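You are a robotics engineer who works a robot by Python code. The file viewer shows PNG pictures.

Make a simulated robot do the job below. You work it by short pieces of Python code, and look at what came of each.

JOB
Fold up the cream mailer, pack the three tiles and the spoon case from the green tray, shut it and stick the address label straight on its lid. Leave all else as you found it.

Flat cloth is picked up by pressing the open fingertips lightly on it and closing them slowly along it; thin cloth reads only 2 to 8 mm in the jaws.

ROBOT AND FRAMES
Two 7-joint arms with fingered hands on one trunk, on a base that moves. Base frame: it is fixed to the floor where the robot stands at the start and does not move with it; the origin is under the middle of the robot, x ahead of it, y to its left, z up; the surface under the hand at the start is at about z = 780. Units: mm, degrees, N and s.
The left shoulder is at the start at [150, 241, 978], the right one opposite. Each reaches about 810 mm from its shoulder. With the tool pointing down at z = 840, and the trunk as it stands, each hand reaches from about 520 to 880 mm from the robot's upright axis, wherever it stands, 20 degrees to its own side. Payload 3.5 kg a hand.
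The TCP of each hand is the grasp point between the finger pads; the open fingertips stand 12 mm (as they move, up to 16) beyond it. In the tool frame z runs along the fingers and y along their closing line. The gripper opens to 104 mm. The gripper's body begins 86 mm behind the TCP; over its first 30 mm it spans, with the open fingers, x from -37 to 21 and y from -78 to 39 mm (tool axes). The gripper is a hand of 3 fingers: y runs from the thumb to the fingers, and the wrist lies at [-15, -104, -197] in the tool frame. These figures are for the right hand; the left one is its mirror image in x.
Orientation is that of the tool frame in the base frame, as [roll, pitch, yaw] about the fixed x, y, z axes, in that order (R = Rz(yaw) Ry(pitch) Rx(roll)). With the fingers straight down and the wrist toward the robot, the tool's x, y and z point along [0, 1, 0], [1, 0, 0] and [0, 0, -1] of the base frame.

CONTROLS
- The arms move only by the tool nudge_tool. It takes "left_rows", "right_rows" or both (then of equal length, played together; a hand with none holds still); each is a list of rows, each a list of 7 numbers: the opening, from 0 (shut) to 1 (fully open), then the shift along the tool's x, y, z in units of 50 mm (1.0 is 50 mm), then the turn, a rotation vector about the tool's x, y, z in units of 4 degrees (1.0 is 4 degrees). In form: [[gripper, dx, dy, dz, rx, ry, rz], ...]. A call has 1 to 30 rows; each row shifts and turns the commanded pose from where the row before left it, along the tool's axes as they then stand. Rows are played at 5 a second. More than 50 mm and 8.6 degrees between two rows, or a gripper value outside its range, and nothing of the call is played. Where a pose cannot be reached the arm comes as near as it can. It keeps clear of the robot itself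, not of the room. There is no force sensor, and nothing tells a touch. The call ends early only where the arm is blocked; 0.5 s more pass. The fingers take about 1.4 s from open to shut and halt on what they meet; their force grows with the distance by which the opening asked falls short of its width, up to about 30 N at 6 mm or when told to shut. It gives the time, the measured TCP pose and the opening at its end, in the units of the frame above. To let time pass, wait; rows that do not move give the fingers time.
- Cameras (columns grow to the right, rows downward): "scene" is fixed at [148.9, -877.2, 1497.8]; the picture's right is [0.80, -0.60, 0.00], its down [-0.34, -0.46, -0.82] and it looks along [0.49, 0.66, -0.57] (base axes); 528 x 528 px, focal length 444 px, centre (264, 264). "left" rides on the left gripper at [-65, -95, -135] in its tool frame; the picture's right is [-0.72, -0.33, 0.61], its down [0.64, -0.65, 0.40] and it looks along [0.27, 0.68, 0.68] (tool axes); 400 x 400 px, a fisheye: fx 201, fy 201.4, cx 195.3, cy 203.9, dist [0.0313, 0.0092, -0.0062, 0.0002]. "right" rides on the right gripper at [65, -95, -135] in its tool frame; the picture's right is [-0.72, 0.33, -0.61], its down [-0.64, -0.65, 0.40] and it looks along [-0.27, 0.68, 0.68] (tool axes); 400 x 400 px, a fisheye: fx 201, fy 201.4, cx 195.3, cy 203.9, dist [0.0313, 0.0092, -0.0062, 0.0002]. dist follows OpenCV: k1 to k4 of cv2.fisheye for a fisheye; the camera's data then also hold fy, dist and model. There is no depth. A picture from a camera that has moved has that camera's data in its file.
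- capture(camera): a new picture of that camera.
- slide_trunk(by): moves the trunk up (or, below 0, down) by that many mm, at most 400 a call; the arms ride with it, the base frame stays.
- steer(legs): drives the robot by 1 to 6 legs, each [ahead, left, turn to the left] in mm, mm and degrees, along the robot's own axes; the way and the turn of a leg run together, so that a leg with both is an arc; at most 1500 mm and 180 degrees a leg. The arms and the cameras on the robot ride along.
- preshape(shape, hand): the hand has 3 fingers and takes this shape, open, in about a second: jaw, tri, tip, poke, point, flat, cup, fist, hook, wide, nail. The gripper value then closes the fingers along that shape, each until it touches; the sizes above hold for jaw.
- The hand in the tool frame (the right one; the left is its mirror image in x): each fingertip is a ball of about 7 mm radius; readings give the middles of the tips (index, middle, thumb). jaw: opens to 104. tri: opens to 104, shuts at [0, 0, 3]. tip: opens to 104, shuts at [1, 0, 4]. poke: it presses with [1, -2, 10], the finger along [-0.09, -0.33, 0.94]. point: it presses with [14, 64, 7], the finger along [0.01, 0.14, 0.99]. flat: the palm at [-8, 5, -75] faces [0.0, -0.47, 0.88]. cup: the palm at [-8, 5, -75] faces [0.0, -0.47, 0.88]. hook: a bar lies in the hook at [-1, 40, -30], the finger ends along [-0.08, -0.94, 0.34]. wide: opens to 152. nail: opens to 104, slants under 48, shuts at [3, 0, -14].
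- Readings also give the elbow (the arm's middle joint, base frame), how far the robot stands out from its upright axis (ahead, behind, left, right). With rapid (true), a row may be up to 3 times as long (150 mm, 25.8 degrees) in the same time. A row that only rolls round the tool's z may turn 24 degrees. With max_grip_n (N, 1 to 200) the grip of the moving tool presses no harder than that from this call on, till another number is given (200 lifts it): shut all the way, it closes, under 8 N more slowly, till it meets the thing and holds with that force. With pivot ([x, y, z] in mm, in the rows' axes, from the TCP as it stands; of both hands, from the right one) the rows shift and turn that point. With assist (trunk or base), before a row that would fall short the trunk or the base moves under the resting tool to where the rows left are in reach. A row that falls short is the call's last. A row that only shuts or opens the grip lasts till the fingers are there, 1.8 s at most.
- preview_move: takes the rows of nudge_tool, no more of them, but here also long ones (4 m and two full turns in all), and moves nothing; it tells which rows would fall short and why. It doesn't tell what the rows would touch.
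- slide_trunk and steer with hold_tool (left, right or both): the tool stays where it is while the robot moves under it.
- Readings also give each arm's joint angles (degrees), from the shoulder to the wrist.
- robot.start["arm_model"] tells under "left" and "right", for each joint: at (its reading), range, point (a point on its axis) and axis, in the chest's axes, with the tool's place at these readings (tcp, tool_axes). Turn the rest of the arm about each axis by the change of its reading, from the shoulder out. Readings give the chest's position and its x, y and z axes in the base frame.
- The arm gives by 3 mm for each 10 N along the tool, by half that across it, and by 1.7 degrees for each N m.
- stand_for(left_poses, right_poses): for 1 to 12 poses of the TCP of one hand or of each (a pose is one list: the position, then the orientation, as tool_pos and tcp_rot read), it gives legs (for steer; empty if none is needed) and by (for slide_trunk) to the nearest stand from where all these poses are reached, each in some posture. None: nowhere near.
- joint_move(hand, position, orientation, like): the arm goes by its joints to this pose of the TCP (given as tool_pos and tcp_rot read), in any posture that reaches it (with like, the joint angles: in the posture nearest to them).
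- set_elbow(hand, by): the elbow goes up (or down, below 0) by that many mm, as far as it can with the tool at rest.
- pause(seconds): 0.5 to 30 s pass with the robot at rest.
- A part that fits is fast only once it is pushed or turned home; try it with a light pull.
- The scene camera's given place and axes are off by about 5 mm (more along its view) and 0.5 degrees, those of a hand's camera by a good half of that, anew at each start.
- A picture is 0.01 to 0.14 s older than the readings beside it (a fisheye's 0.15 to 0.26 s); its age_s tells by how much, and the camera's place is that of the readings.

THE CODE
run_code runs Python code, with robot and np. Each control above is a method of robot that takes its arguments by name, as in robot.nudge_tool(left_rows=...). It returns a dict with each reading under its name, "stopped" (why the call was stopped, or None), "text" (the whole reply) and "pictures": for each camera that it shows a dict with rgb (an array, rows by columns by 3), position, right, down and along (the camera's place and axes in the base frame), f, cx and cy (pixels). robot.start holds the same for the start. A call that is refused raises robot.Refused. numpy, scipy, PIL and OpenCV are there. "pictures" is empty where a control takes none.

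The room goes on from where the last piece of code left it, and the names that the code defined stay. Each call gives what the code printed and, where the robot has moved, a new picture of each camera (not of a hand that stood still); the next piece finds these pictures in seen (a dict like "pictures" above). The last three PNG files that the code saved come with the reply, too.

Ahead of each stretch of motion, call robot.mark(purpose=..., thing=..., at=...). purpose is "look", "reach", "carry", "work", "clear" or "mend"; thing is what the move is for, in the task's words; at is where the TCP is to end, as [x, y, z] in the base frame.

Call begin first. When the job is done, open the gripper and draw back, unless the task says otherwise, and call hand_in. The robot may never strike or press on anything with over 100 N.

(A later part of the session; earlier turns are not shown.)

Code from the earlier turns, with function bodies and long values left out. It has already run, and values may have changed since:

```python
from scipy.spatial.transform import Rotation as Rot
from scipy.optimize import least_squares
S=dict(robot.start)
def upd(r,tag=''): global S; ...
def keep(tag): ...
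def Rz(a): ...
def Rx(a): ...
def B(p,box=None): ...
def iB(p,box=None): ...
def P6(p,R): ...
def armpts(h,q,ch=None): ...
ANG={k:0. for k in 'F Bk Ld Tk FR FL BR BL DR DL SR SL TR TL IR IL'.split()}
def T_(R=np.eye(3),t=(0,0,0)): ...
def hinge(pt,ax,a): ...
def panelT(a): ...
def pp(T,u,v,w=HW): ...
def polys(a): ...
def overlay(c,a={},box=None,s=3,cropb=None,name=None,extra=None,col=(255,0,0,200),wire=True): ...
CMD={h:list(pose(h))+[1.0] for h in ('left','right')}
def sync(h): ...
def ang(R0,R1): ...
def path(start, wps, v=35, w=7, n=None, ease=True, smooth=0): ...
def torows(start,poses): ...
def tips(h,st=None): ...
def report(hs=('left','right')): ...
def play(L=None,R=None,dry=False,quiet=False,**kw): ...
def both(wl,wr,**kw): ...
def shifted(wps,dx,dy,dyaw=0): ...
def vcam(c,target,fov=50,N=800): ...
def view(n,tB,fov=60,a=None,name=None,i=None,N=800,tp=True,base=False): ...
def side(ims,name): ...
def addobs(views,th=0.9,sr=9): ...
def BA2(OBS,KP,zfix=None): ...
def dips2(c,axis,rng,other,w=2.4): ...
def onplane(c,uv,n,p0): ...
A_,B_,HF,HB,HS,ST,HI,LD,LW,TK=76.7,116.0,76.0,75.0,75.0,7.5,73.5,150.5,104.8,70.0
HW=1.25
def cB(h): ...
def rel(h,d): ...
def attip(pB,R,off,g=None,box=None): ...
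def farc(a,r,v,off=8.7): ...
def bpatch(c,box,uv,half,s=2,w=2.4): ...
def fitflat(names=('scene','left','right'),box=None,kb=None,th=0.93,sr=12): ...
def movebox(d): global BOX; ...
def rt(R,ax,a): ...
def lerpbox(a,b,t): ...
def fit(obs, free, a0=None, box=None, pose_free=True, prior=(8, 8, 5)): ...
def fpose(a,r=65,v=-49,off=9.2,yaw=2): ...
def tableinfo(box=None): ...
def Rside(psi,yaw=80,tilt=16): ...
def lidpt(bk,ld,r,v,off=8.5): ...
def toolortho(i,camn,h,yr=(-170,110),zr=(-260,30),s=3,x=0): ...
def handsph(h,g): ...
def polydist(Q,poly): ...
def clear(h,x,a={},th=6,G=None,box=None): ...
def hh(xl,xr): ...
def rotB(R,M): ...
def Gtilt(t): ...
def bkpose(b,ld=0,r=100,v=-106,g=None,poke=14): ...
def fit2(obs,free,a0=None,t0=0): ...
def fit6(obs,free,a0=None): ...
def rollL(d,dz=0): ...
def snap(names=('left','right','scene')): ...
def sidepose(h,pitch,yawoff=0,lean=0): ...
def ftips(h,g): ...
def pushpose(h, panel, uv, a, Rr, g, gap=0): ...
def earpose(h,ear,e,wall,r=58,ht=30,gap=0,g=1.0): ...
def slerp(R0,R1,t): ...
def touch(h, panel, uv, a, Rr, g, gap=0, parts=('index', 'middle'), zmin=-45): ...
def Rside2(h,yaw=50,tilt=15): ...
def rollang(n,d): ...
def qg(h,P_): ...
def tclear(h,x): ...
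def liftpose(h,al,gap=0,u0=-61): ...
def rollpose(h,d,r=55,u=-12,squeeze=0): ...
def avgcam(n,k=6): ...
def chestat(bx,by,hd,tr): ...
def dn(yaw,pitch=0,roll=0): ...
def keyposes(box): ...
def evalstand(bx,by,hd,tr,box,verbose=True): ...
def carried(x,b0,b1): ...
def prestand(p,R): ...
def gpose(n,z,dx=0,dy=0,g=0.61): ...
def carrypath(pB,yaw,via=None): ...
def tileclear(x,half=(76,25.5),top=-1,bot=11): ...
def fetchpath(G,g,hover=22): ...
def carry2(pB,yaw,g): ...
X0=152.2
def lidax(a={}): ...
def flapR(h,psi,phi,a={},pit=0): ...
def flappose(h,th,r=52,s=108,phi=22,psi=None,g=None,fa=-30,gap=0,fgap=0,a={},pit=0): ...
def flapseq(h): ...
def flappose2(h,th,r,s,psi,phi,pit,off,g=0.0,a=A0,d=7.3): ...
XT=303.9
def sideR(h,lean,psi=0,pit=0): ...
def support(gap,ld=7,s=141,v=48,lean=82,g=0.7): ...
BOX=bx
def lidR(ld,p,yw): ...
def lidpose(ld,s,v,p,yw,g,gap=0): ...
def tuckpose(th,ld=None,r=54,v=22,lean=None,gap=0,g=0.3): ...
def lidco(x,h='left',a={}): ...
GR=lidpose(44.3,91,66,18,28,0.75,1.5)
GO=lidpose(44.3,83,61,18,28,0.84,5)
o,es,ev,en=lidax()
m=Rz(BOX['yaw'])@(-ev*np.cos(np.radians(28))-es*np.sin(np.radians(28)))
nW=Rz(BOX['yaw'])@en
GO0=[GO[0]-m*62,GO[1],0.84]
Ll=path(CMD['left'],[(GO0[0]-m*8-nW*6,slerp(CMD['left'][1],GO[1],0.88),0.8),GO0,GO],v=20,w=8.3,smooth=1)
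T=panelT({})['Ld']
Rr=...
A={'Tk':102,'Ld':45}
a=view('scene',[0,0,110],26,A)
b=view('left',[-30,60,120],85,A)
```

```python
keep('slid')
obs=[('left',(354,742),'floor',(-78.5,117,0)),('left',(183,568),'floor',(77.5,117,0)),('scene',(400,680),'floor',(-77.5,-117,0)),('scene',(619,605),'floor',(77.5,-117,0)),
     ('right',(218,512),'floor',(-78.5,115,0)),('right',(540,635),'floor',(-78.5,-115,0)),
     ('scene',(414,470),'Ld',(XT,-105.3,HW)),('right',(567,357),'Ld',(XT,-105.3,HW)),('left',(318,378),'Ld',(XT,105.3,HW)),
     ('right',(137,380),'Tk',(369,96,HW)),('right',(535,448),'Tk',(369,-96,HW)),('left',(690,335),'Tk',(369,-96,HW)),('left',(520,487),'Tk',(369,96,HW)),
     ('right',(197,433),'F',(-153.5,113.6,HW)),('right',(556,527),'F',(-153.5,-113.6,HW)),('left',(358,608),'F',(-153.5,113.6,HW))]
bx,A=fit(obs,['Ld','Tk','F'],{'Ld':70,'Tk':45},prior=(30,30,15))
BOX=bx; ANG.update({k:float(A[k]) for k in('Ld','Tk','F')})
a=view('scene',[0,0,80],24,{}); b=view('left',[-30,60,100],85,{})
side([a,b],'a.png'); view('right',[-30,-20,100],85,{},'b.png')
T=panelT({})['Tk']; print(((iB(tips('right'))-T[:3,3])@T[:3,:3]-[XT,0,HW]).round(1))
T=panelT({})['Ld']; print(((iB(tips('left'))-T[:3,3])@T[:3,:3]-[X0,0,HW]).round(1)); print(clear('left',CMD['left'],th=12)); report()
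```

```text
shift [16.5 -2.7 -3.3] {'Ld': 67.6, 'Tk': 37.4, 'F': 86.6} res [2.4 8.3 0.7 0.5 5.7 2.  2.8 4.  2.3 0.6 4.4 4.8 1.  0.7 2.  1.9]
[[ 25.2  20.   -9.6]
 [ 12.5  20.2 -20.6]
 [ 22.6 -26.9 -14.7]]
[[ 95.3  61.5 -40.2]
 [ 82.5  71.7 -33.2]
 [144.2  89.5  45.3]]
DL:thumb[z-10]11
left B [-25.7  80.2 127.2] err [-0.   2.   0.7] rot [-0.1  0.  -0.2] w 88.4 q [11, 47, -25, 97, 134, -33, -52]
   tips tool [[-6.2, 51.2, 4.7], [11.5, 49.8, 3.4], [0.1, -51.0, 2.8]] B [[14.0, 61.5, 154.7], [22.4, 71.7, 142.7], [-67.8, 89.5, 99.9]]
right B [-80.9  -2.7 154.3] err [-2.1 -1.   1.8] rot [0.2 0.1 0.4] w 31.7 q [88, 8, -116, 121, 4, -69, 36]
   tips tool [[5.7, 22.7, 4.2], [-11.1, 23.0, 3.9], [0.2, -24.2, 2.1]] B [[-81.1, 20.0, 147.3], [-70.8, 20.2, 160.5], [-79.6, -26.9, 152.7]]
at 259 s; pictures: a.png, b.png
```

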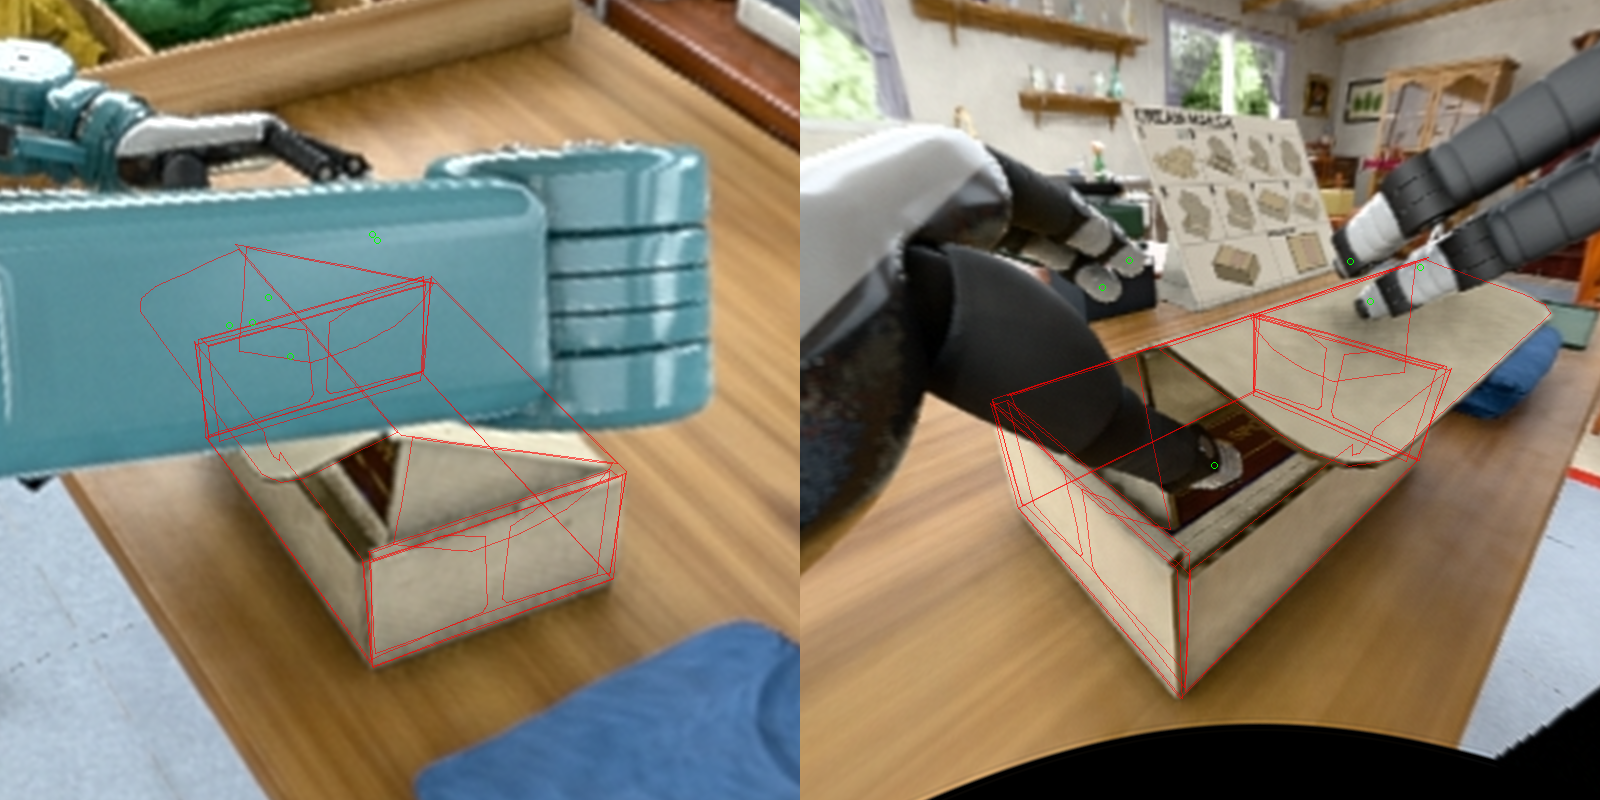

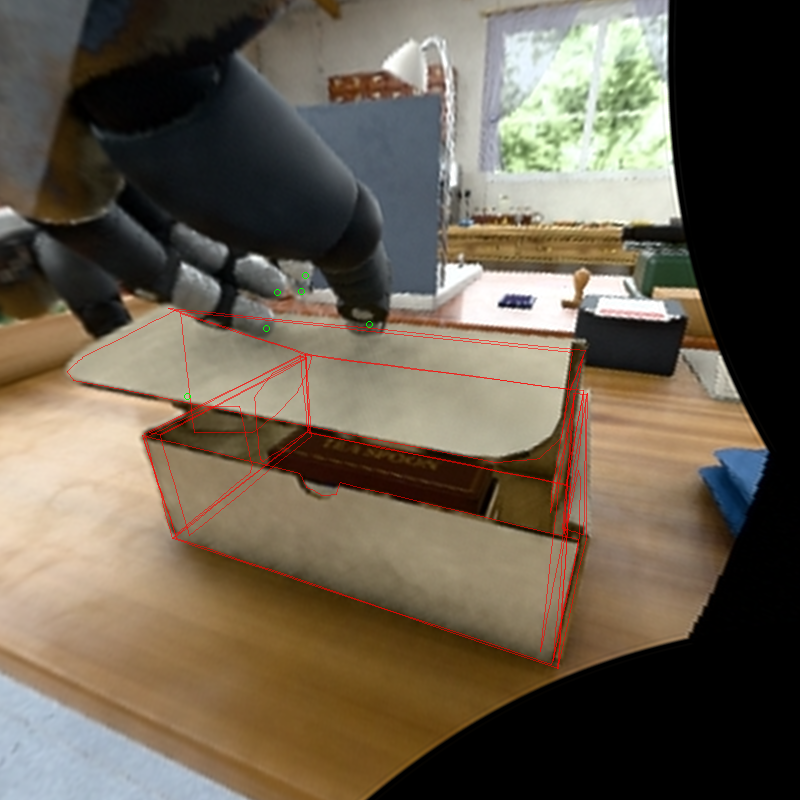

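```python
def backR(beta,tilt=15):
    y=np.array([np.cos(np.radians(beta)),0,-np.sin(np.radians(beta))]); z=np.array([0,-1.,0])
    return Rz(BOX['yaw'])@Rx(tilt)@np.column_stack([np.cross(y,z),y,z])
def backpose(ld,g,wf=54,vf=72,gap=0,tgap=0,tilt=15):
    Tb=panelT({})['Bk']; Fp=pp(Tb,77.2+wf,vf,HW-8.3-gap); T=panelT({'Ld':ld})['Ld']
    mk=lambda b:list(attip(Fp,backR(b,tilt),ftips('left',g)[1],g))
    def res(b):
        x=mk(b[0]); q=(iB(x[0]+x[1]@[0,-(7+52*g),3])-T[:3,3])@T[:3,:3]; return [q[2]-(HW-8.75-tgap)]
    b=least_squares(res,[45]).x[0]; return mk(b)
for ld in (57,62,68,75):
    x=backpose(ld,0.66); print(ld,iB(x[0]).round(0),lidco(x,a={'Ld':ld}),clear('left',x,{'Ld':ld},th=10),'wrist',iB(x[0]+x[1]@[15,-104,-197]).round(0))
BP=backpose(57,0.66); BP1=backpose(57,0.66,gap=7,tgap=2)
OUT=[rel('left',[0,48,6]),CMD['left'][1],0.84]
Ll=path(CMD['left'],[OUT,(B([40,140,128]),slerp(CMD['left'][1],BP[1],0.6),0.7),(BP1[0]-BP1[1][:,2]*45,BP1[1],0.66),BP1],v=20,w=8.3,smooth=1)+[BP]
for l in Ll: print(iB(l[0]).round(0),round(l[2],2),clear('left',l,th=10))
play(Ll,dry=True)
```

```text
57 [68. 66. 92.] [[-21.0, 69.0, -4.0], [-19.0, 72.0, 13.0], [60.0, 56.0, -9.0]] BL:middle[z-35]9 Bk:middle[z4]0 Ld:thumb[z3]-0 wrist [-16. 240. 204.]
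62 [65. 67. 90.] [[-20.0, 69.0, -2.0], [-17.0, 72.0, 14.0], [61.0, 57.0, -9.0]] BL:middle[z-35]10 Bk:middle[z4]0 Ld:thumb[z3]0 wrist [-23. 242. 197.]
68 [62. 67. 88.] [[-19.0, 69.0, -1.0], [-16.0, 72.0, 16.0], [63.0, 58.0, -9.0]] Bk:index[z4]9 Bk:middle[z4]0 Ld:thumb[z3]-0 wrist [-30. 244. 188.]
75 [59. 68. 86.] [[-17.0, 69.0, 1.0], [-14.0, 72.0, 18.0], [64.0, 60.0, -9.0]] Bk:index[z4]8 Bk:middle[z4]0 Ld:thumb[z3]-0 wrist [-38. 248. 176.]
[-26.  90. 128.] 0.84 DL:thumb[z3]7
[-26. 107. 130.] 0.84 
[-23. 121. 132.] 0.84 
[-16. 128. 132.] 0.82 
[ -5. 131. 131.] 0.8 
[  6. 133. 130.] 0.77 
[ 16. 135. 130.] 0.75 
[ 27. 137. 129.] 0.73 
[ 37. 138. 127.] 0.7 
[ 47. 133. 123.] 0.69 
[ 55. 126. 116.] 0.68 
[ 64. 119. 110.] 0.67 BL:middle[z4]7 Bk:middle[z4]7 SL:middle[z4]8
[ 71. 109. 104.] 0.66 BL:middle[z4]5 Bk:middle[z4]4 SL:middle[z4]8
[73. 94. 98.] 0.66 Bk:middle[z4]6
[74. 78. 94.] 0.66 Bk:middle[z4]7
[74. 66. 91.] 0.66 Bk:middle[z4]7
[68. 66. 92.] 0.66 BL:middle[z-35]9 Bk:middle[z4]0
preview 17 rows: every row is in reach
left fingertips at the last pose, as now bent (base frame): [[524.0, 39.0, 842.0], [511.0, 40.0, 831.0], [452.0, 11.0, 908.0]]
at 259 s; pictures: scene
```

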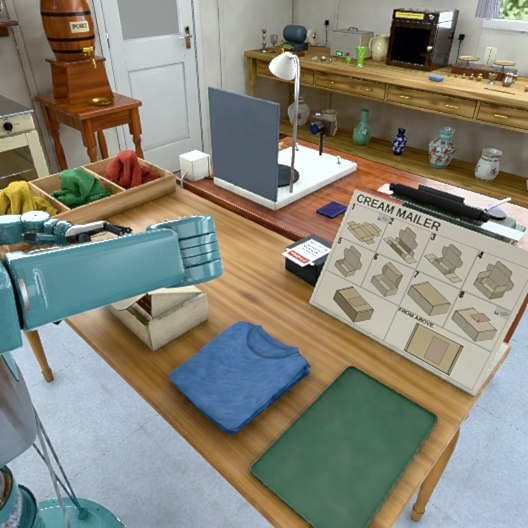

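```python
BP=backpose(57,0.66,gap=1.5); BP1=backpose(57,0.66,gap=9,tgap=2)
Ll=path(CMD['left'],[OUT,(B([48,144,130]),slerp(CMD['left'][1],BP[1],0.62),0.7),(BP1[0]-BP1[1][:,2]*52+Rz(BOX['yaw'])@[4,0,0],slerp(CMD['left'][1],BP[1],0.95),0.66),BP1],v=20,w=8.3,smooth=1)
print([clear('left',l,th=9) for l in Ll])
robot.mark(purpose='mend',thing='back wall and lid of the mailer, to keep it from sliding',at=BP[0].tolist())
Ll=qg('left',Ll); gq=Ll[-1][2]; print(gq)
play(Ll)
snap()
a=view('scene',[30,20,80],24,{}); b=view('left',[40,70,80],85,{})
side([a,b],'a.png')
```

```text
['DL:thumb[z3]7', '', '', '', '', '', '', '', '', '', '', '', '', '', '', '']
0.6689861768469253
["left joints allow a turn about the tool's z of: [80.0, -70.0]"]
left B [76.4 65.2 90.3] err [ 1.3 -1.1 -0.3] rot [-0.3 -0.  -0. ] w 71.0 q [58, 47, -77, 77, 117, -28, 56]
   tips tool [[-5.7, 42.0, 4.1], [10.9, 41.4, 4.2], [0.1, -42.6, 2.6]] B [[110.9, 67.4, 65.4], [99.0, 70.3, 54.1], [45.4, 55.3, 117.9]]
at 263 s; pictures: scene, left, a.png
```

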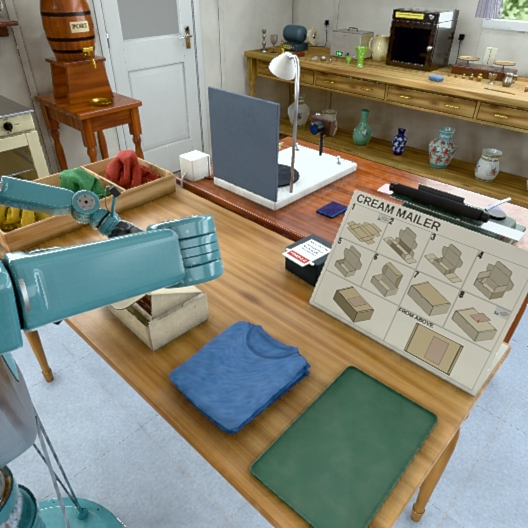

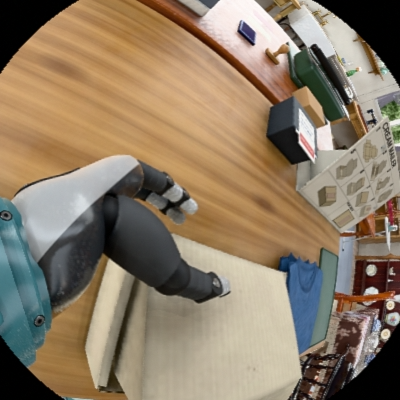

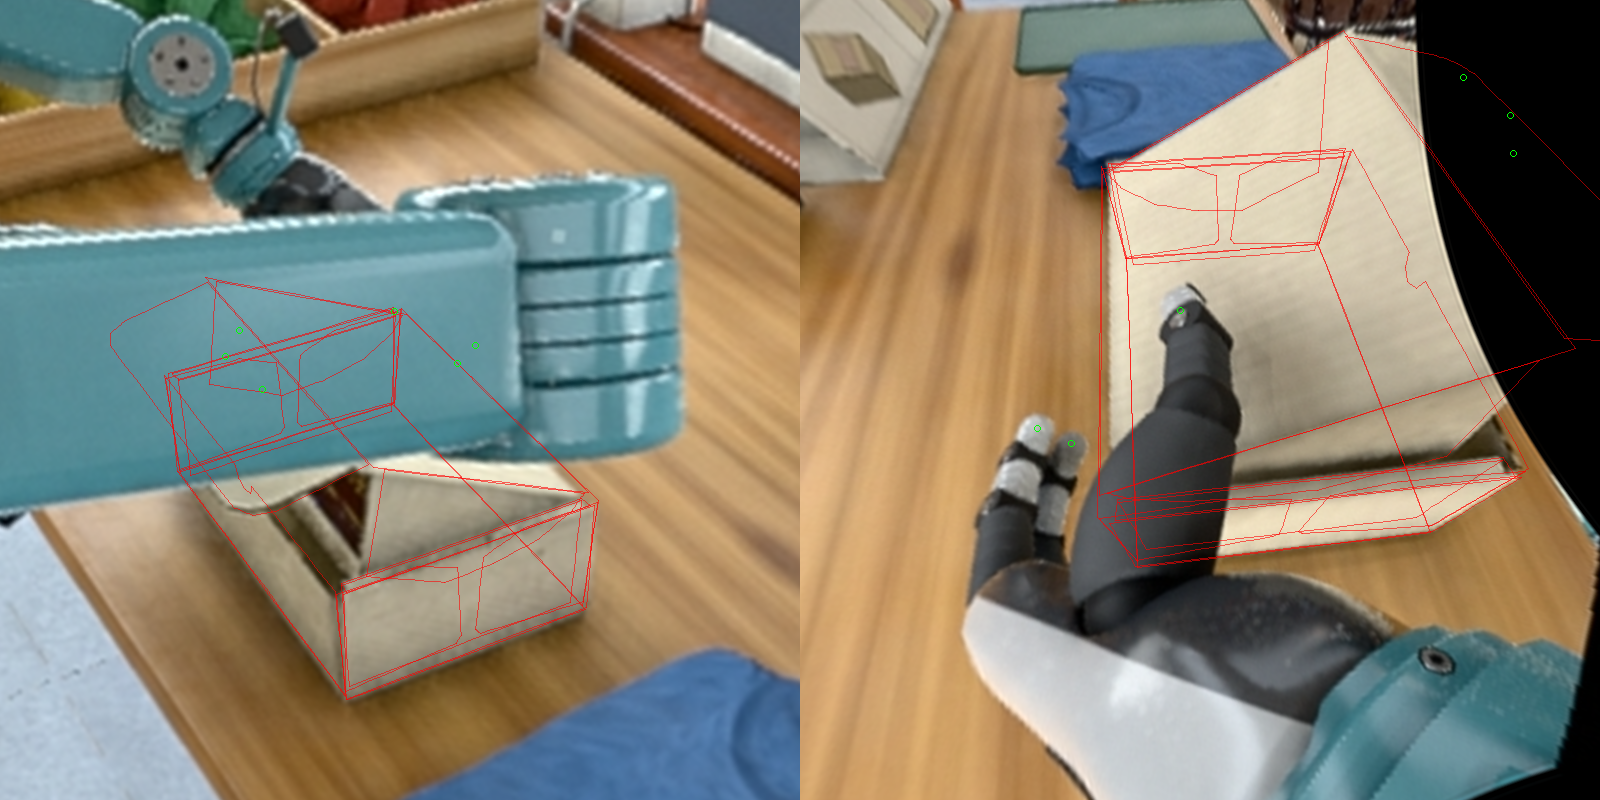

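```python
ANG.update({'Bk':89,'Ld':64.6})
RT=np.array(S['right_fingertips']); print(RT)
def groove(th,ld,dl,rm=None,v=52,gap=0,pit=-16,g=0.3):
    # middle fingertip on the tuck's face, index fingertip against its free edge; dl = lean beyond the face normal
    T=panelT({'Tk':th,'Ld':ld})['Tk']; lam=ld+ANG['Bk']-90
    R=sideR('right',th+lam-90+dl,0,pit); d=(Rz(-BOX['yaw'])@R@(RT[0]-RT[1]))@T[:3,:3]
    nm=-8.3-max(0,d[2]*0 if d[2]>0 else 0)
    if rm is None:
        ni=nm+d[2]; e=max(0,-ni-1.25); rm=70+np.sqrt(max(49-e*e,0))-d[0]
    return list(attip(pp(T,XT+rm,v,HW+nm-gap),R,RT[1],g))
def tkco(x,a):
    T=panelT(a)['Tk']; return ((iB(RT@x[1].T+x[0])-T[:3,3])@T[:3,:3]-[XT,0,HW]).round(1).tolist()
LD=54
for th,dl in ((30,34),(42,30),(54,26),(66,21),(76,15),(84,9)):
    x=groove(th,LD,dl); A={'Tk':th,'Ld':LD}; print(th,iB(x[0]).round(0),tkco(x,A),clear('right',x,A,th=10))
BP=backpose(LD,gq,gap=1.0)
G0=groove(30,LD,34,gap=9); G0[0]=G0[0]+Rz(BOX['yaw'])@[-3,0,0]
Rr=path(CMD['right'],[(B([-78,6,187]),slerp(CMD['right'][1],G0[1],0.4),None),G0],v=16,w=7,smooth=1)
Ll=path(CMD['left'],[BP],n=2)
for r in Rr: print(iB(r[0]).round(0),clear('right',r,{'Tk':30,'Ld':LD},th=12),hh(BP,r))
play(Ll,Rr+[groove(54,LD,26),groove(84,LD,9)],dry=True)
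```

```text
[[  5.7  22.2   4.8]
 [-11.1  23.    3.9]
 [  0.2 -24.2   2.1]]
30 [-139.   31.  141.] [[77.0, 51.0, 1.6], [63.4, 52.0, -8.3], [81.0, 7.1, -14.2]] Tk:index[z4]1 Tk:middle[z4]0 Tk:thumb[z3]8
42 [-141.   31.  105.] [[77.0, 51.0, 0.7], [62.8, 52.0, -8.3], [79.9, 7.1, -15.4]] Tk:index[z4]1 Tk:middle[z4]0 Tk:thumb[z3]8
54 [-136.   31.   70.] [[77.0, 51.0, -0.4], [62.2, 52.0, -8.3], [78.8, 7.1, -16.6]] Tk:index[z4]1 Tk:middle[z4]0 Tk:thumb[z3]9
66 [-124.   31.   37.] [[77.0, 51.0, -1.7], [61.5, 52.0, -8.3], [77.4, 7.1, -18.0]] Tk:index[z4]1 Tk:middle[z4]0 Tk:thumb[z3]9
76 [-108.   31.   12.] [[76.7, 51.0, -3.3], [60.6, 52.0, -8.3], [75.4, 7.1, -19.6]] F:middle[z4]8 Tk:index[z4]1 Tk:middle[z4]0 table[index]-4
84 [-93.  31.  -4.] [[75.9, 51.0, -5.0], [59.4, 52.0, -8.3], [72.9, 7.1, -21.1]] F:middle[z4]-4 Tk:index[z4]1 Tk:middle[z4]0 floor:middle[z4]-5 table[index]-21
[-79.  -0. 161.]  thumb-middle 99
[-78.   3. 173.]  thumb-middle 100
[-81.   6. 182.]  thumb-middle 103
[-89.  10. 180.]  thumb-middle 108
[-101.   15.  173.]  thumb-middle 113
[-112.   20.  167.]  thumb-middle 120
[-124.   24.  160.]  thumb-middle 128
[-134.   28.  154.] Tk:index[z4]6 wrist-middle 135
[-141.   31.  150.] Tk:index[z4]6 Tk:middle[z4]9 wrist-middle 137
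preview 11 rows: every row is in reach
left fingertips at the last pose, as now bent (base frame): [[516.0, 36.0, 849.0], [504.0, 37.0, 837.0], [454.0, 13.0, 902.0]]
right fingertips at the last pose, as now bent (base frame): [[331.0, -11.0, 768.0], [341.0, -9.0, 782.0], [330.0, -56.0, 781.0]]
at 263 s; pictures: scene
```

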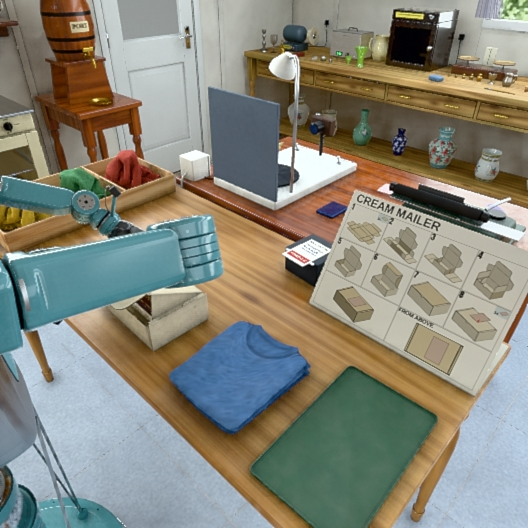

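```python
LD=XT-(A_+HB); print(LD,A_,HB,LW,HS,ST,B_,HW)
LA=54
for th,dl in ((30,34),(42,30),(54,26),(66,21),(76,15),(84,9)):
    x=groove(th,LA,dl); A={'Tk':th,'Ld':LA}; print(th,iB(x[0]).round(0),tkco(x,A),clear('right',x,A,th=10))
BP=backpose(LA,gq,gap=1.0)
G0=groove(30,LA,34,gap=9); G0[0]=G0[0]+Rz(BOX['yaw'])@[-3,0,0]
Rr=path(CMD['right'],[(B([-80,6,187]),slerp(CMD['right'][1],G0[1],0.5),None),G0],v=16,w=7,smooth=1)
Ll=path(CMD['left'],[BP],n=2)
for r in Rr: print(iB(r[0]).round(0),clear('right',r,{'Tk':30,'Ld':LA},th=12),hh(BP,r))
play(Ll,Rr+[groove(54,LA,26),groove(84,LA,9)],dry=True)
```

```text
152.2 76.7 75.0 104.8 75.0 7.5 116.0 1.25
30 [-120.   31.  188.] [[77.0, 51.0, 1.6], [63.4, 52.0, -8.3], [81.0, 7.1, -14.2]] Tk:index[z4]1 Tk:middle[z4]0 Tk:thumb[z3]8
42 [-122.   31.  173.] [[77.0, 51.0, 0.7], [62.8, 52.0, -8.3], [79.9, 7.1, -15.4]] Tk:index[z4]1 Tk:middle[z4]0 Tk:thumb[z3]8
54 [-120.   31.  157.] [[77.0, 51.0, -0.4], [62.2, 52.0, -8.3], [78.8, 7.1, -16.6]] Tk:index[z4]1 Tk:middle[z4]0 Tk:thumb[z3]9
66 [-116.   31.  143.] [[77.0, 51.0, -1.7], [61.5, 52.0, -8.3], [77.4, 7.1, -18.0]] Tk:index[z4]1 Tk:middle[z4]0 Tk:thumb[z3]9
76 [-111.   31.  133.] [[76.7, 51.0, -3.3], [60.6, 52.0, -8.3], [75.4, 7.1, -19.6]] Tk:index[z4]1 Tk:middle[z4]0
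84 [-105.   31.  126.] [[75.9, 51.0, -5.0], [59.4, 52.0, -8.3], [72.9, 7.1, -21.1]] Tk:index[z4]1 Tk:middle[z4]0
[-79.  -0. 161.] Tk:index[z-30]-9 Tk:middle[z-2]-7 Tk:thumb[z-17]-9 thumb-middle 99
[-79.   3. 173.] Tk:index[z-12]-7 Tk:middle[z4]-3 Tk:thumb[z3]-8 thumb-middle 101
[-83.   7. 184.] Tk:index[z4]-6 Tk:middle[z4]6 Tk:thumb[z3]3 thumb-middle 105
[-92.  13. 190.] Tk:index[z4]-2 Tk:middle[z4]9 Tk:thumb[z3]8 thumb-middle 112
[-104.   20.  193.] Tk:index[z4]-1 Tk:middle[z4]9 Tk:thumb[z3]10 thumb-middle 121
[-114.   27.  195.] Tk:index[z4]-0 Tk:middle[z4]9 wrist-middle 127
[-122.   31.  197.] Tk:index[z4]6 Tk:middle[z4]9 wrist-middle 126
preview 9 rows: right hand would fall short: row 9 (row 9: the arm would meet the robot's body; short by 31.0 mm and 12.0 degrees; the last pose is in reach with the trunk moved by 50.0 mm; with assist the robot looks for a place from which the rows are in reach)
left fingertips at the last pose, as now bent (base frame): [[516.0, 36.0, 849.0], [504.0, 37.0, 837.0], [454.0, 13.0, 902.0]]
right fingertips at the last pose, as now bent (base frame): [[320.0, -13.0, 899.0], [329.0, -11.0, 913.0], [319.0, -58.0, 912.0]]
at 263 s; pictures: scene
```

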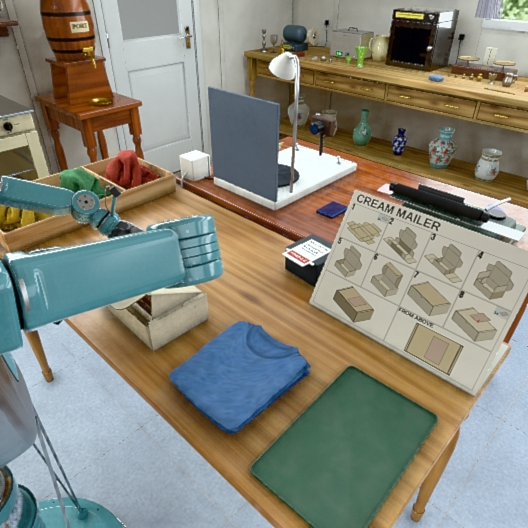

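```python
LD=151.7
def facepose(th,ld,ri,dl=0,v=52,pit=-12):
    T=panelT({'Tk':th,'Ld':ld})['Tk']; lam=ld+ANG['Bk']-90
    R=sideR('right',th+lam-90+dl,0,pit); d=(Rz(-BOX['yaw'])@R@(RT[1]-RT[0]))@T[:3,:3]
    return list(attip(pp(T,XT+ri,v,HW-8.3-max(0,d[2])),R,RT[0],0.3))
SEQ=[(th,LA,groove(th,LA,dl)) for th,dl in ((30,34),(38,32),(47,29),(56,25),(66,21),(76,15),(84,9))]
SEQ+=[(t,l,facepose(t,l,ri,dl)) for t,l,ri,dl in ((92,54,73,2),(99,54,63,-1),(104,57,57,-3),(105,61,55,-4),(105,65,52,-5),(105,69,48,-6))]
for t,l,x in SEQ:
    T=panelT({'Tk':t,'Ld':l})['Tk']; print(t,l,iB(x[0]).round(0),'edge',pp(T,374,0,HW).round(0),tkco(x,{'Tk':t,'Ld':l})[:2],clear('right',x,{'Tk':t,'Ld':l},th=12))
print('front top',pp(panelT({})['F'],-153.5,0,2.5).round(1))
def p6(x): return list(map(float,x[0]))+list(map(float,Rot.from_matrix(x[1]).as_euler('xyz',degrees=True)))
r=robot.stand_for(left_poses=[p6(BP),p6(backpose(75,gq))],right_poses=[p6(SEQ[i][2]) for i in (0,4,6,8,10,12)]); print(r['text'])
play(Ll,Rr+[x for _,_,x in SEQ],dry=True)
print(S['right_elbow'],S['chest position'])
```

```text
30 54 [-120.   31.  188.] edge [-113.    0.  176.] [[77.0, 51.0, 1.6], [63.4, 52.0, -8.3]] Tk:index[z4]1 Tk:middle[z4]0 Tk:thumb[z3]8
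38 54 [-122.   31.  177.] edge [-114.    0.  166.] [[77.0, 51.0, 1.1], [63.1, 52.0, -8.3]] Tk:index[z4]1 Tk:middle[z4]0 Tk:thumb[z3]8
47 54 [-122.   31.  166.] edge [-113.    0.  155.] [[77.0, 51.0, 0.4], [62.6, 52.0, -8.3]] Tk:index[z4]1 Tk:middle[z4]0 Tk:thumb[z3]9
56 54 [-120.   31.  155.] edge [-110.    0.  145.] [[77.0, 51.0, -0.6], [62.0, 52.0, -8.3]] Tk:index[z4]1 Tk:middle[z4]0 Tk:thumb[z3]9
66 54 [-116.   31.  143.] edge [-105.    0.  133.] [[77.0, 51.0, -1.7], [61.5, 52.0, -8.3]] Tk:index[z4]1 Tk:middle[z4]0 Tk:thumb[z3]9
76 54 [-111.   31.  132.] edge [-98.   0. 123.] [[76.7, 51.0, -3.3], [60.6, 52.0, -8.3]] Tk:index[z4]1 Tk:middle[z4]0 Tk:thumb[z3]10
84 54 [-105.   31.  126.] edge [-91.   0. 116.] [[75.9, 51.0, -5.0], [59.4, 52.0, -8.3]] Tk:index[z4]1 Tk:middle[z4]0 Tk:thumb[z3]11
92 54 [-97.  31. 122.] edge [-84.   0. 110.] [[73.0, 52.0, -8.3], [56.2, 53.0, -9.6]] Tk:index[z4]2 Tk:middle[z4]1 Tk:thumb[z3]11
99 54 [-86.  31. 125.] edge [-76.   0. 105.] [[63.0, 52.0, -8.3], [46.2, 53.0, -8.7]] Tk:index[z4]1 Tk:middle[z4]0 Tk:thumb[z3]11
104 57 [-82.  31. 119.] edge [-72.   0.  95.] [[57.0, 52.0, -8.5], [40.2, 53.0, -8.3]] Tk:index[z4]1 Tk:middle[z4]0 Tk:thumb[z3]10
105 61 [-83.  31. 109.] edge [-72.   0.  84.] [[55.0, 52.0, -8.8], [38.2, 53.0, -8.3]] Tk:index[z4]2 Tk:middle[z4]0 Tk:thumb[z3]11
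105 65 [-85.  31. 101.] edge [-72.   0.  73.] [[52.0, 52.0, -9.1], [35.2, 53.0, -8.3]] F:index[z4]8 Tk:index[z4]2 Tk:middle[z4]0 Tk:thumb[z3]11
105 69 [-86.  31.  94.] edge [-71.   0.  63.] [[48.0, 52.0, -9.3], [31.2, 53.0, -8.3]] F:index[z4]1 F:thumb[z3]10 Tk:index[z4]2 Tk:middle[z4]0 Tk:thumb[z3]11
front top [-80.1   0.   78. ]
legs: [[-75.0, 75.0, 0.0]]
by: -100.0
preview 20 rows: right hand would fall short: row 12, 13, 14, 17, 18, 19, 20 (row 12: the arm would meet the robot's body; short by 12.0 mm and 6.0 degrees; another posture of the arm reaches the last pose; with assist the robot looks for a place from which the rows are in reach)
left fingertips at the last pose, as now bent (base frame): [[516.0, 36.0, 849.0], [504.0, 37.0, 837.0], [454.0, 13.0, 902.0]]
right fingertips at the last pose, as now bent (base frame): [[341.0, -9.0, 869.0], [344.0, -7.0, 885.0], [339.0, -55.0, 877.0]]
[366.4, -409.6, 1170.5] [11.3, -209.2, 1228.8]
at 263 s; pictures: scene
```

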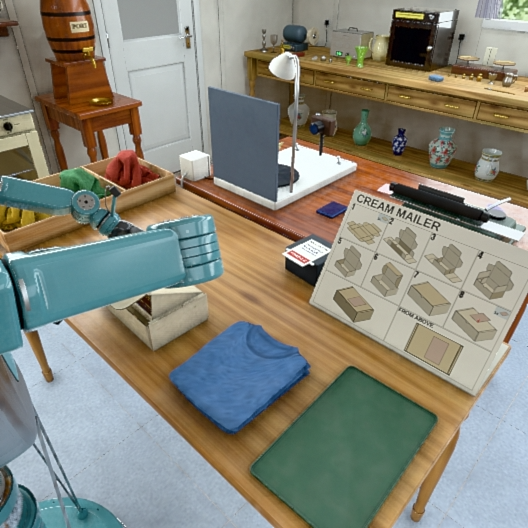

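```python
hd=S['robot x, y, heading'][2]
for leg in ((-40,0),(-60,0),(-40,40),(0,70),(-60,50)):
    d=-Rz(hd)@np.array([leg[0],leg[1],0.])
    sh=lambda P:[[x[0]+d,x[1],x[2]] for x in P]
    RR=sh([CMD['right']]+Rr[1::2]+[x for _,_,x in SEQ]); LL=sh([CMD['left']]+[BP]*(len(RR)-3)+[backpose(62,gq),backpose(70,gq)])
    r=robot.preview_move(left_rows=torows(CMD['left'],LL),right_rows=torows(CMD['right'],RR)); print(leg,r['text'].split('\n')[0])
```

```text
(-40, 0) every row is in reach
(-60, 0) every row is in reach
(-40, 40) every row is in reach
(0, 70) right hand would fall short: row 7, 8, 9, 10, 11, 12, 13, 14, 15, 16, 17 (row 7: the arm would meet the robot's body; short by 8.0 mm and 4.0 degrees; another posture of the arm reaches the last pose; with assist the robot looks for a place from which the rows are in reach)
(-60, 50) every row is in reach
at 263 s; pictures: scene
```

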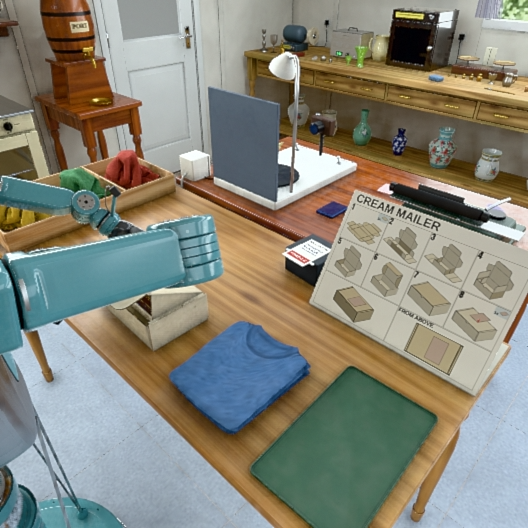

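```python
robot.mark(purpose='mend',thing='tuck flap of the lid',at=G0[0].tolist())
r=upd(robot.steer(legs=[[-55,0,0]],hold_tool='both')); print(r['stopped'],r['robot x, y, heading']); report(); sync('left'); sync('right')
G0=groove(30,LA,34,gap=9); G0[0]=G0[0]+Rz(BOX['yaw'])@[-3,0,0]; BP=backpose(LA,gq,gap=1.0)
Rr=path(CMD['right'],[(B([-80,8,194]),slerp(CMD['right'][1],G0[1],0.5),None),(G0[0]+Rz(BOX['yaw'])@[12,-5,5],G0[1],None),G0],v=17,w=7,smooth=1)
Ll=path(CMD['left'],[BP],n=2)
play(Ll,Rr)
snap()
A={'Tk':30,'Ld':LA}
a=view('scene',[-20,0,100],24,A); b=view('left',[20,60,110],90,A)
side([a,b],'a.png'); view('right',[-80,0,150],95,A,'b.png')
```

```text
None [-84.5, -226.7, 9.9]
left B [76.3 65.8 91.9] err [ 1.1 -0.5  1.3] rot [-0.2 -0.2 -0.2] w 71.0 q [60, 36, -72, 57, 121, -38, 47]
   tips tool [[-5.7, 42.0, 4.1], [10.9, 41.4, 4.2], [0.1, -42.6, 2.6]] B [[110.8, 68.0, 67.1], [99.0, 70.9, 55.7], [45.2, 55.9, 119.4]]
right B [-79.8  -1.3 154.6] err [-1.2  0.6  2.1] rot [0.2 0.1 0.3] w 31.6 q [90, 10, -114, 113, 6, -58, 33]
   tips tool [[5.7, 22.9, 3.9], [-11.1, 23.0, 3.9], [0.2, -24.2, 2.1]] B [[-80.2, 21.7, 147.8], [-69.6, 21.6, 160.8], [-78.5, -25.5, 153.0]]
["left joints allow a turn about the tool's z of: [60.0, -50.0]", "right joints allow a turn about the tool's z of: [80.0, -70.0]"]
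left B [65.5 66.4 90.7] err [ 0.7  0.2 -1.7] rot [-0.4  0.1  0.4] w 68.7 q [60, 38, -73, 62, 119, -36, 51]
   tips tool [[-5.7, 42.0, 4.1], [10.9, 41.4, 4.2], [0.1, -42.6, 2.6]] B [[99.4, 69.0, 65.2], [87.4, 71.7, 54.1], [35.0, 56.1, 118.8]]
right B [-122.7   30.3  194.9] err [-0.7 -0.8 -1.5] rot [-0.1  0.1  0.3] w 31.6 q [99, -3, -101, 100, 58, -66, 19]
   tips tool [[5.7, 22.9, 3.9], [-11.1, 23.0, 3.9], [0.2, -24.2, 2.1]] B [[-123.4, 51.2, 183.3], [-108.4, 51.4, 190.9], [-124.9, 6.5, 199.0]]
at 267 s; pictures: scene, right, left, a.png, b.png
```

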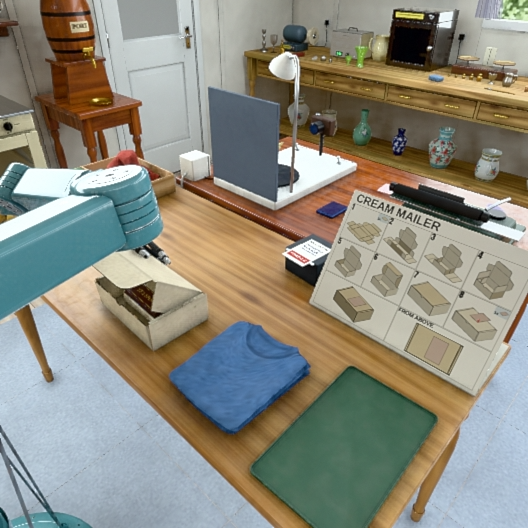

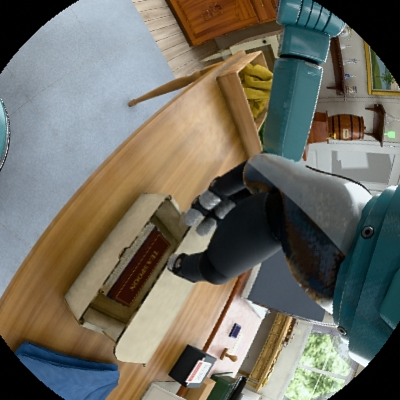

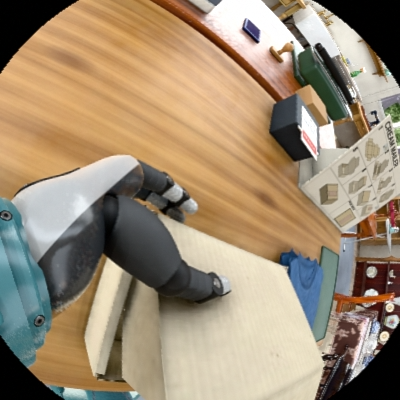

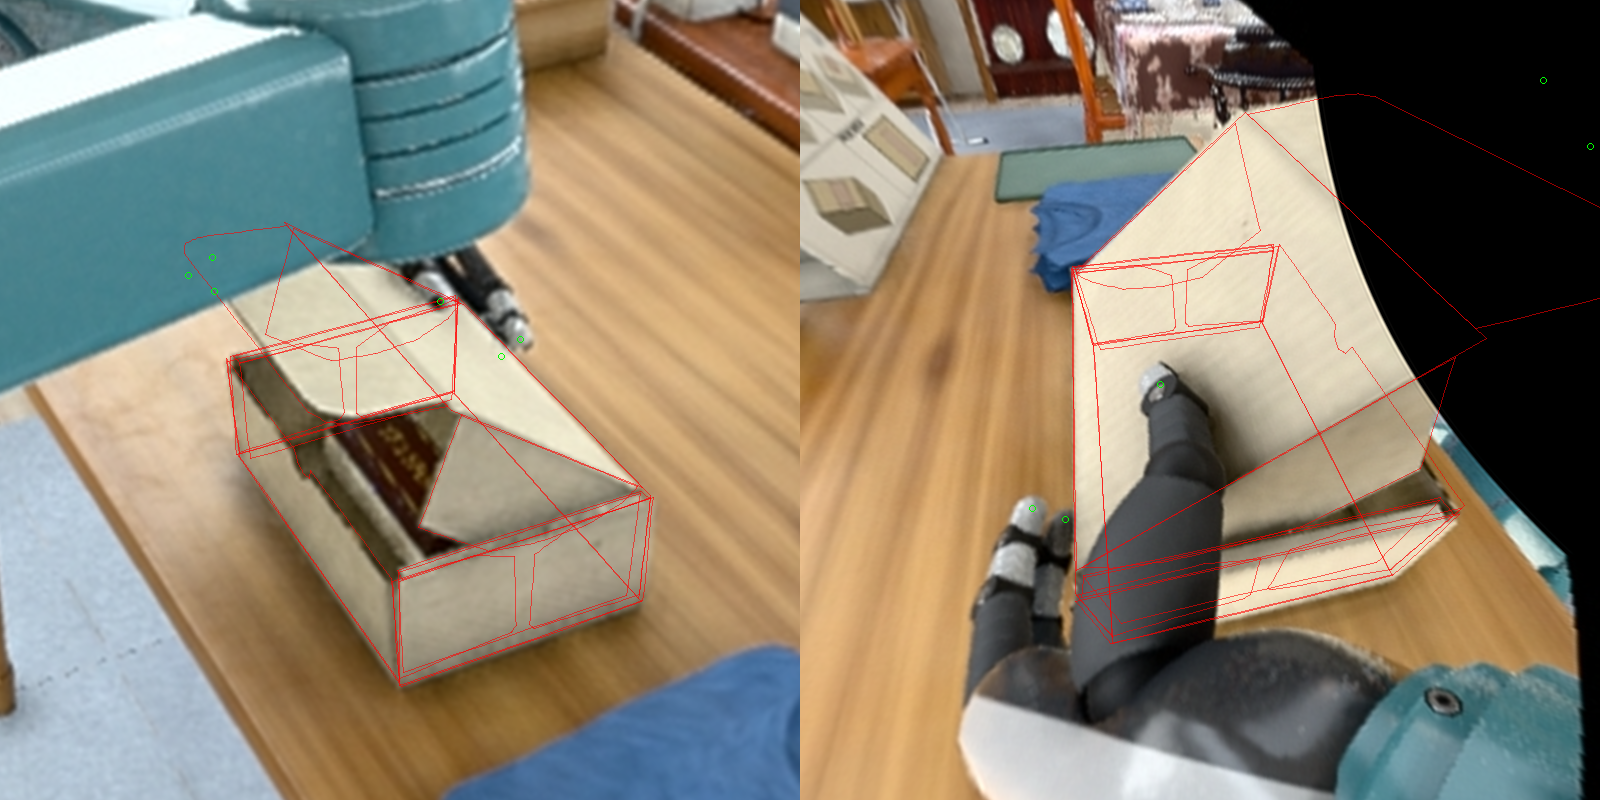

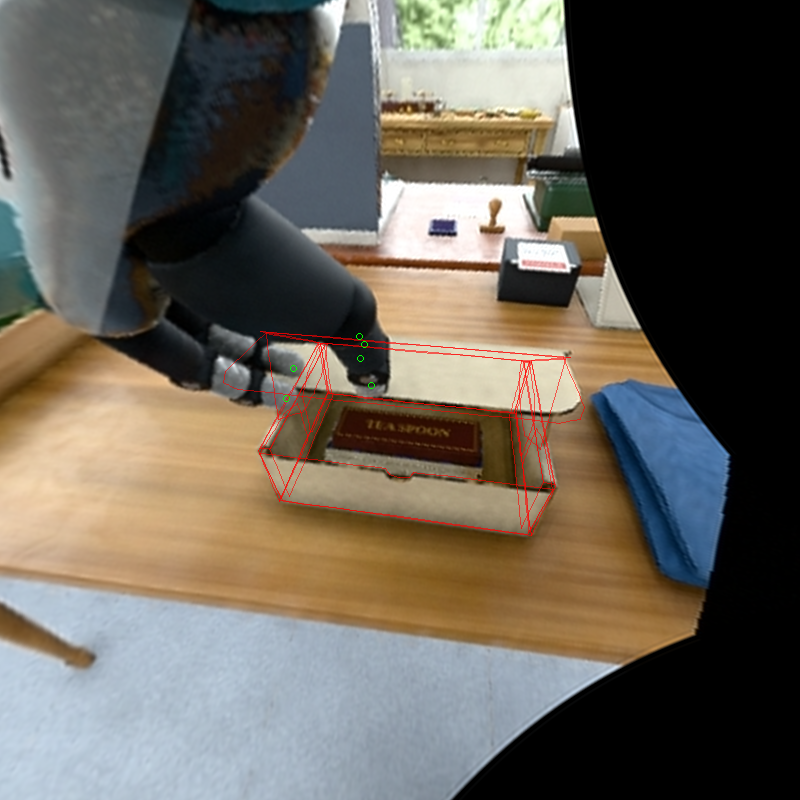

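```python
avgcam('scene')
A={'Tk':27,'Ld':53.5}
a=view('scene',[-70,-40,150],13,A,N=900,tp=False); b=view('right',[-100,-10,175],62,A,N=900)
side([a,b],'a.png')
a=view('scene',[-70,-40,150],13,None,N=900,tp=False); b=view('right',[-100,-10,175],62,None,N=900,tp=False)
side([a,b],'b.png')
```

```text
at 267 s; pictures: a.png, b.png
```

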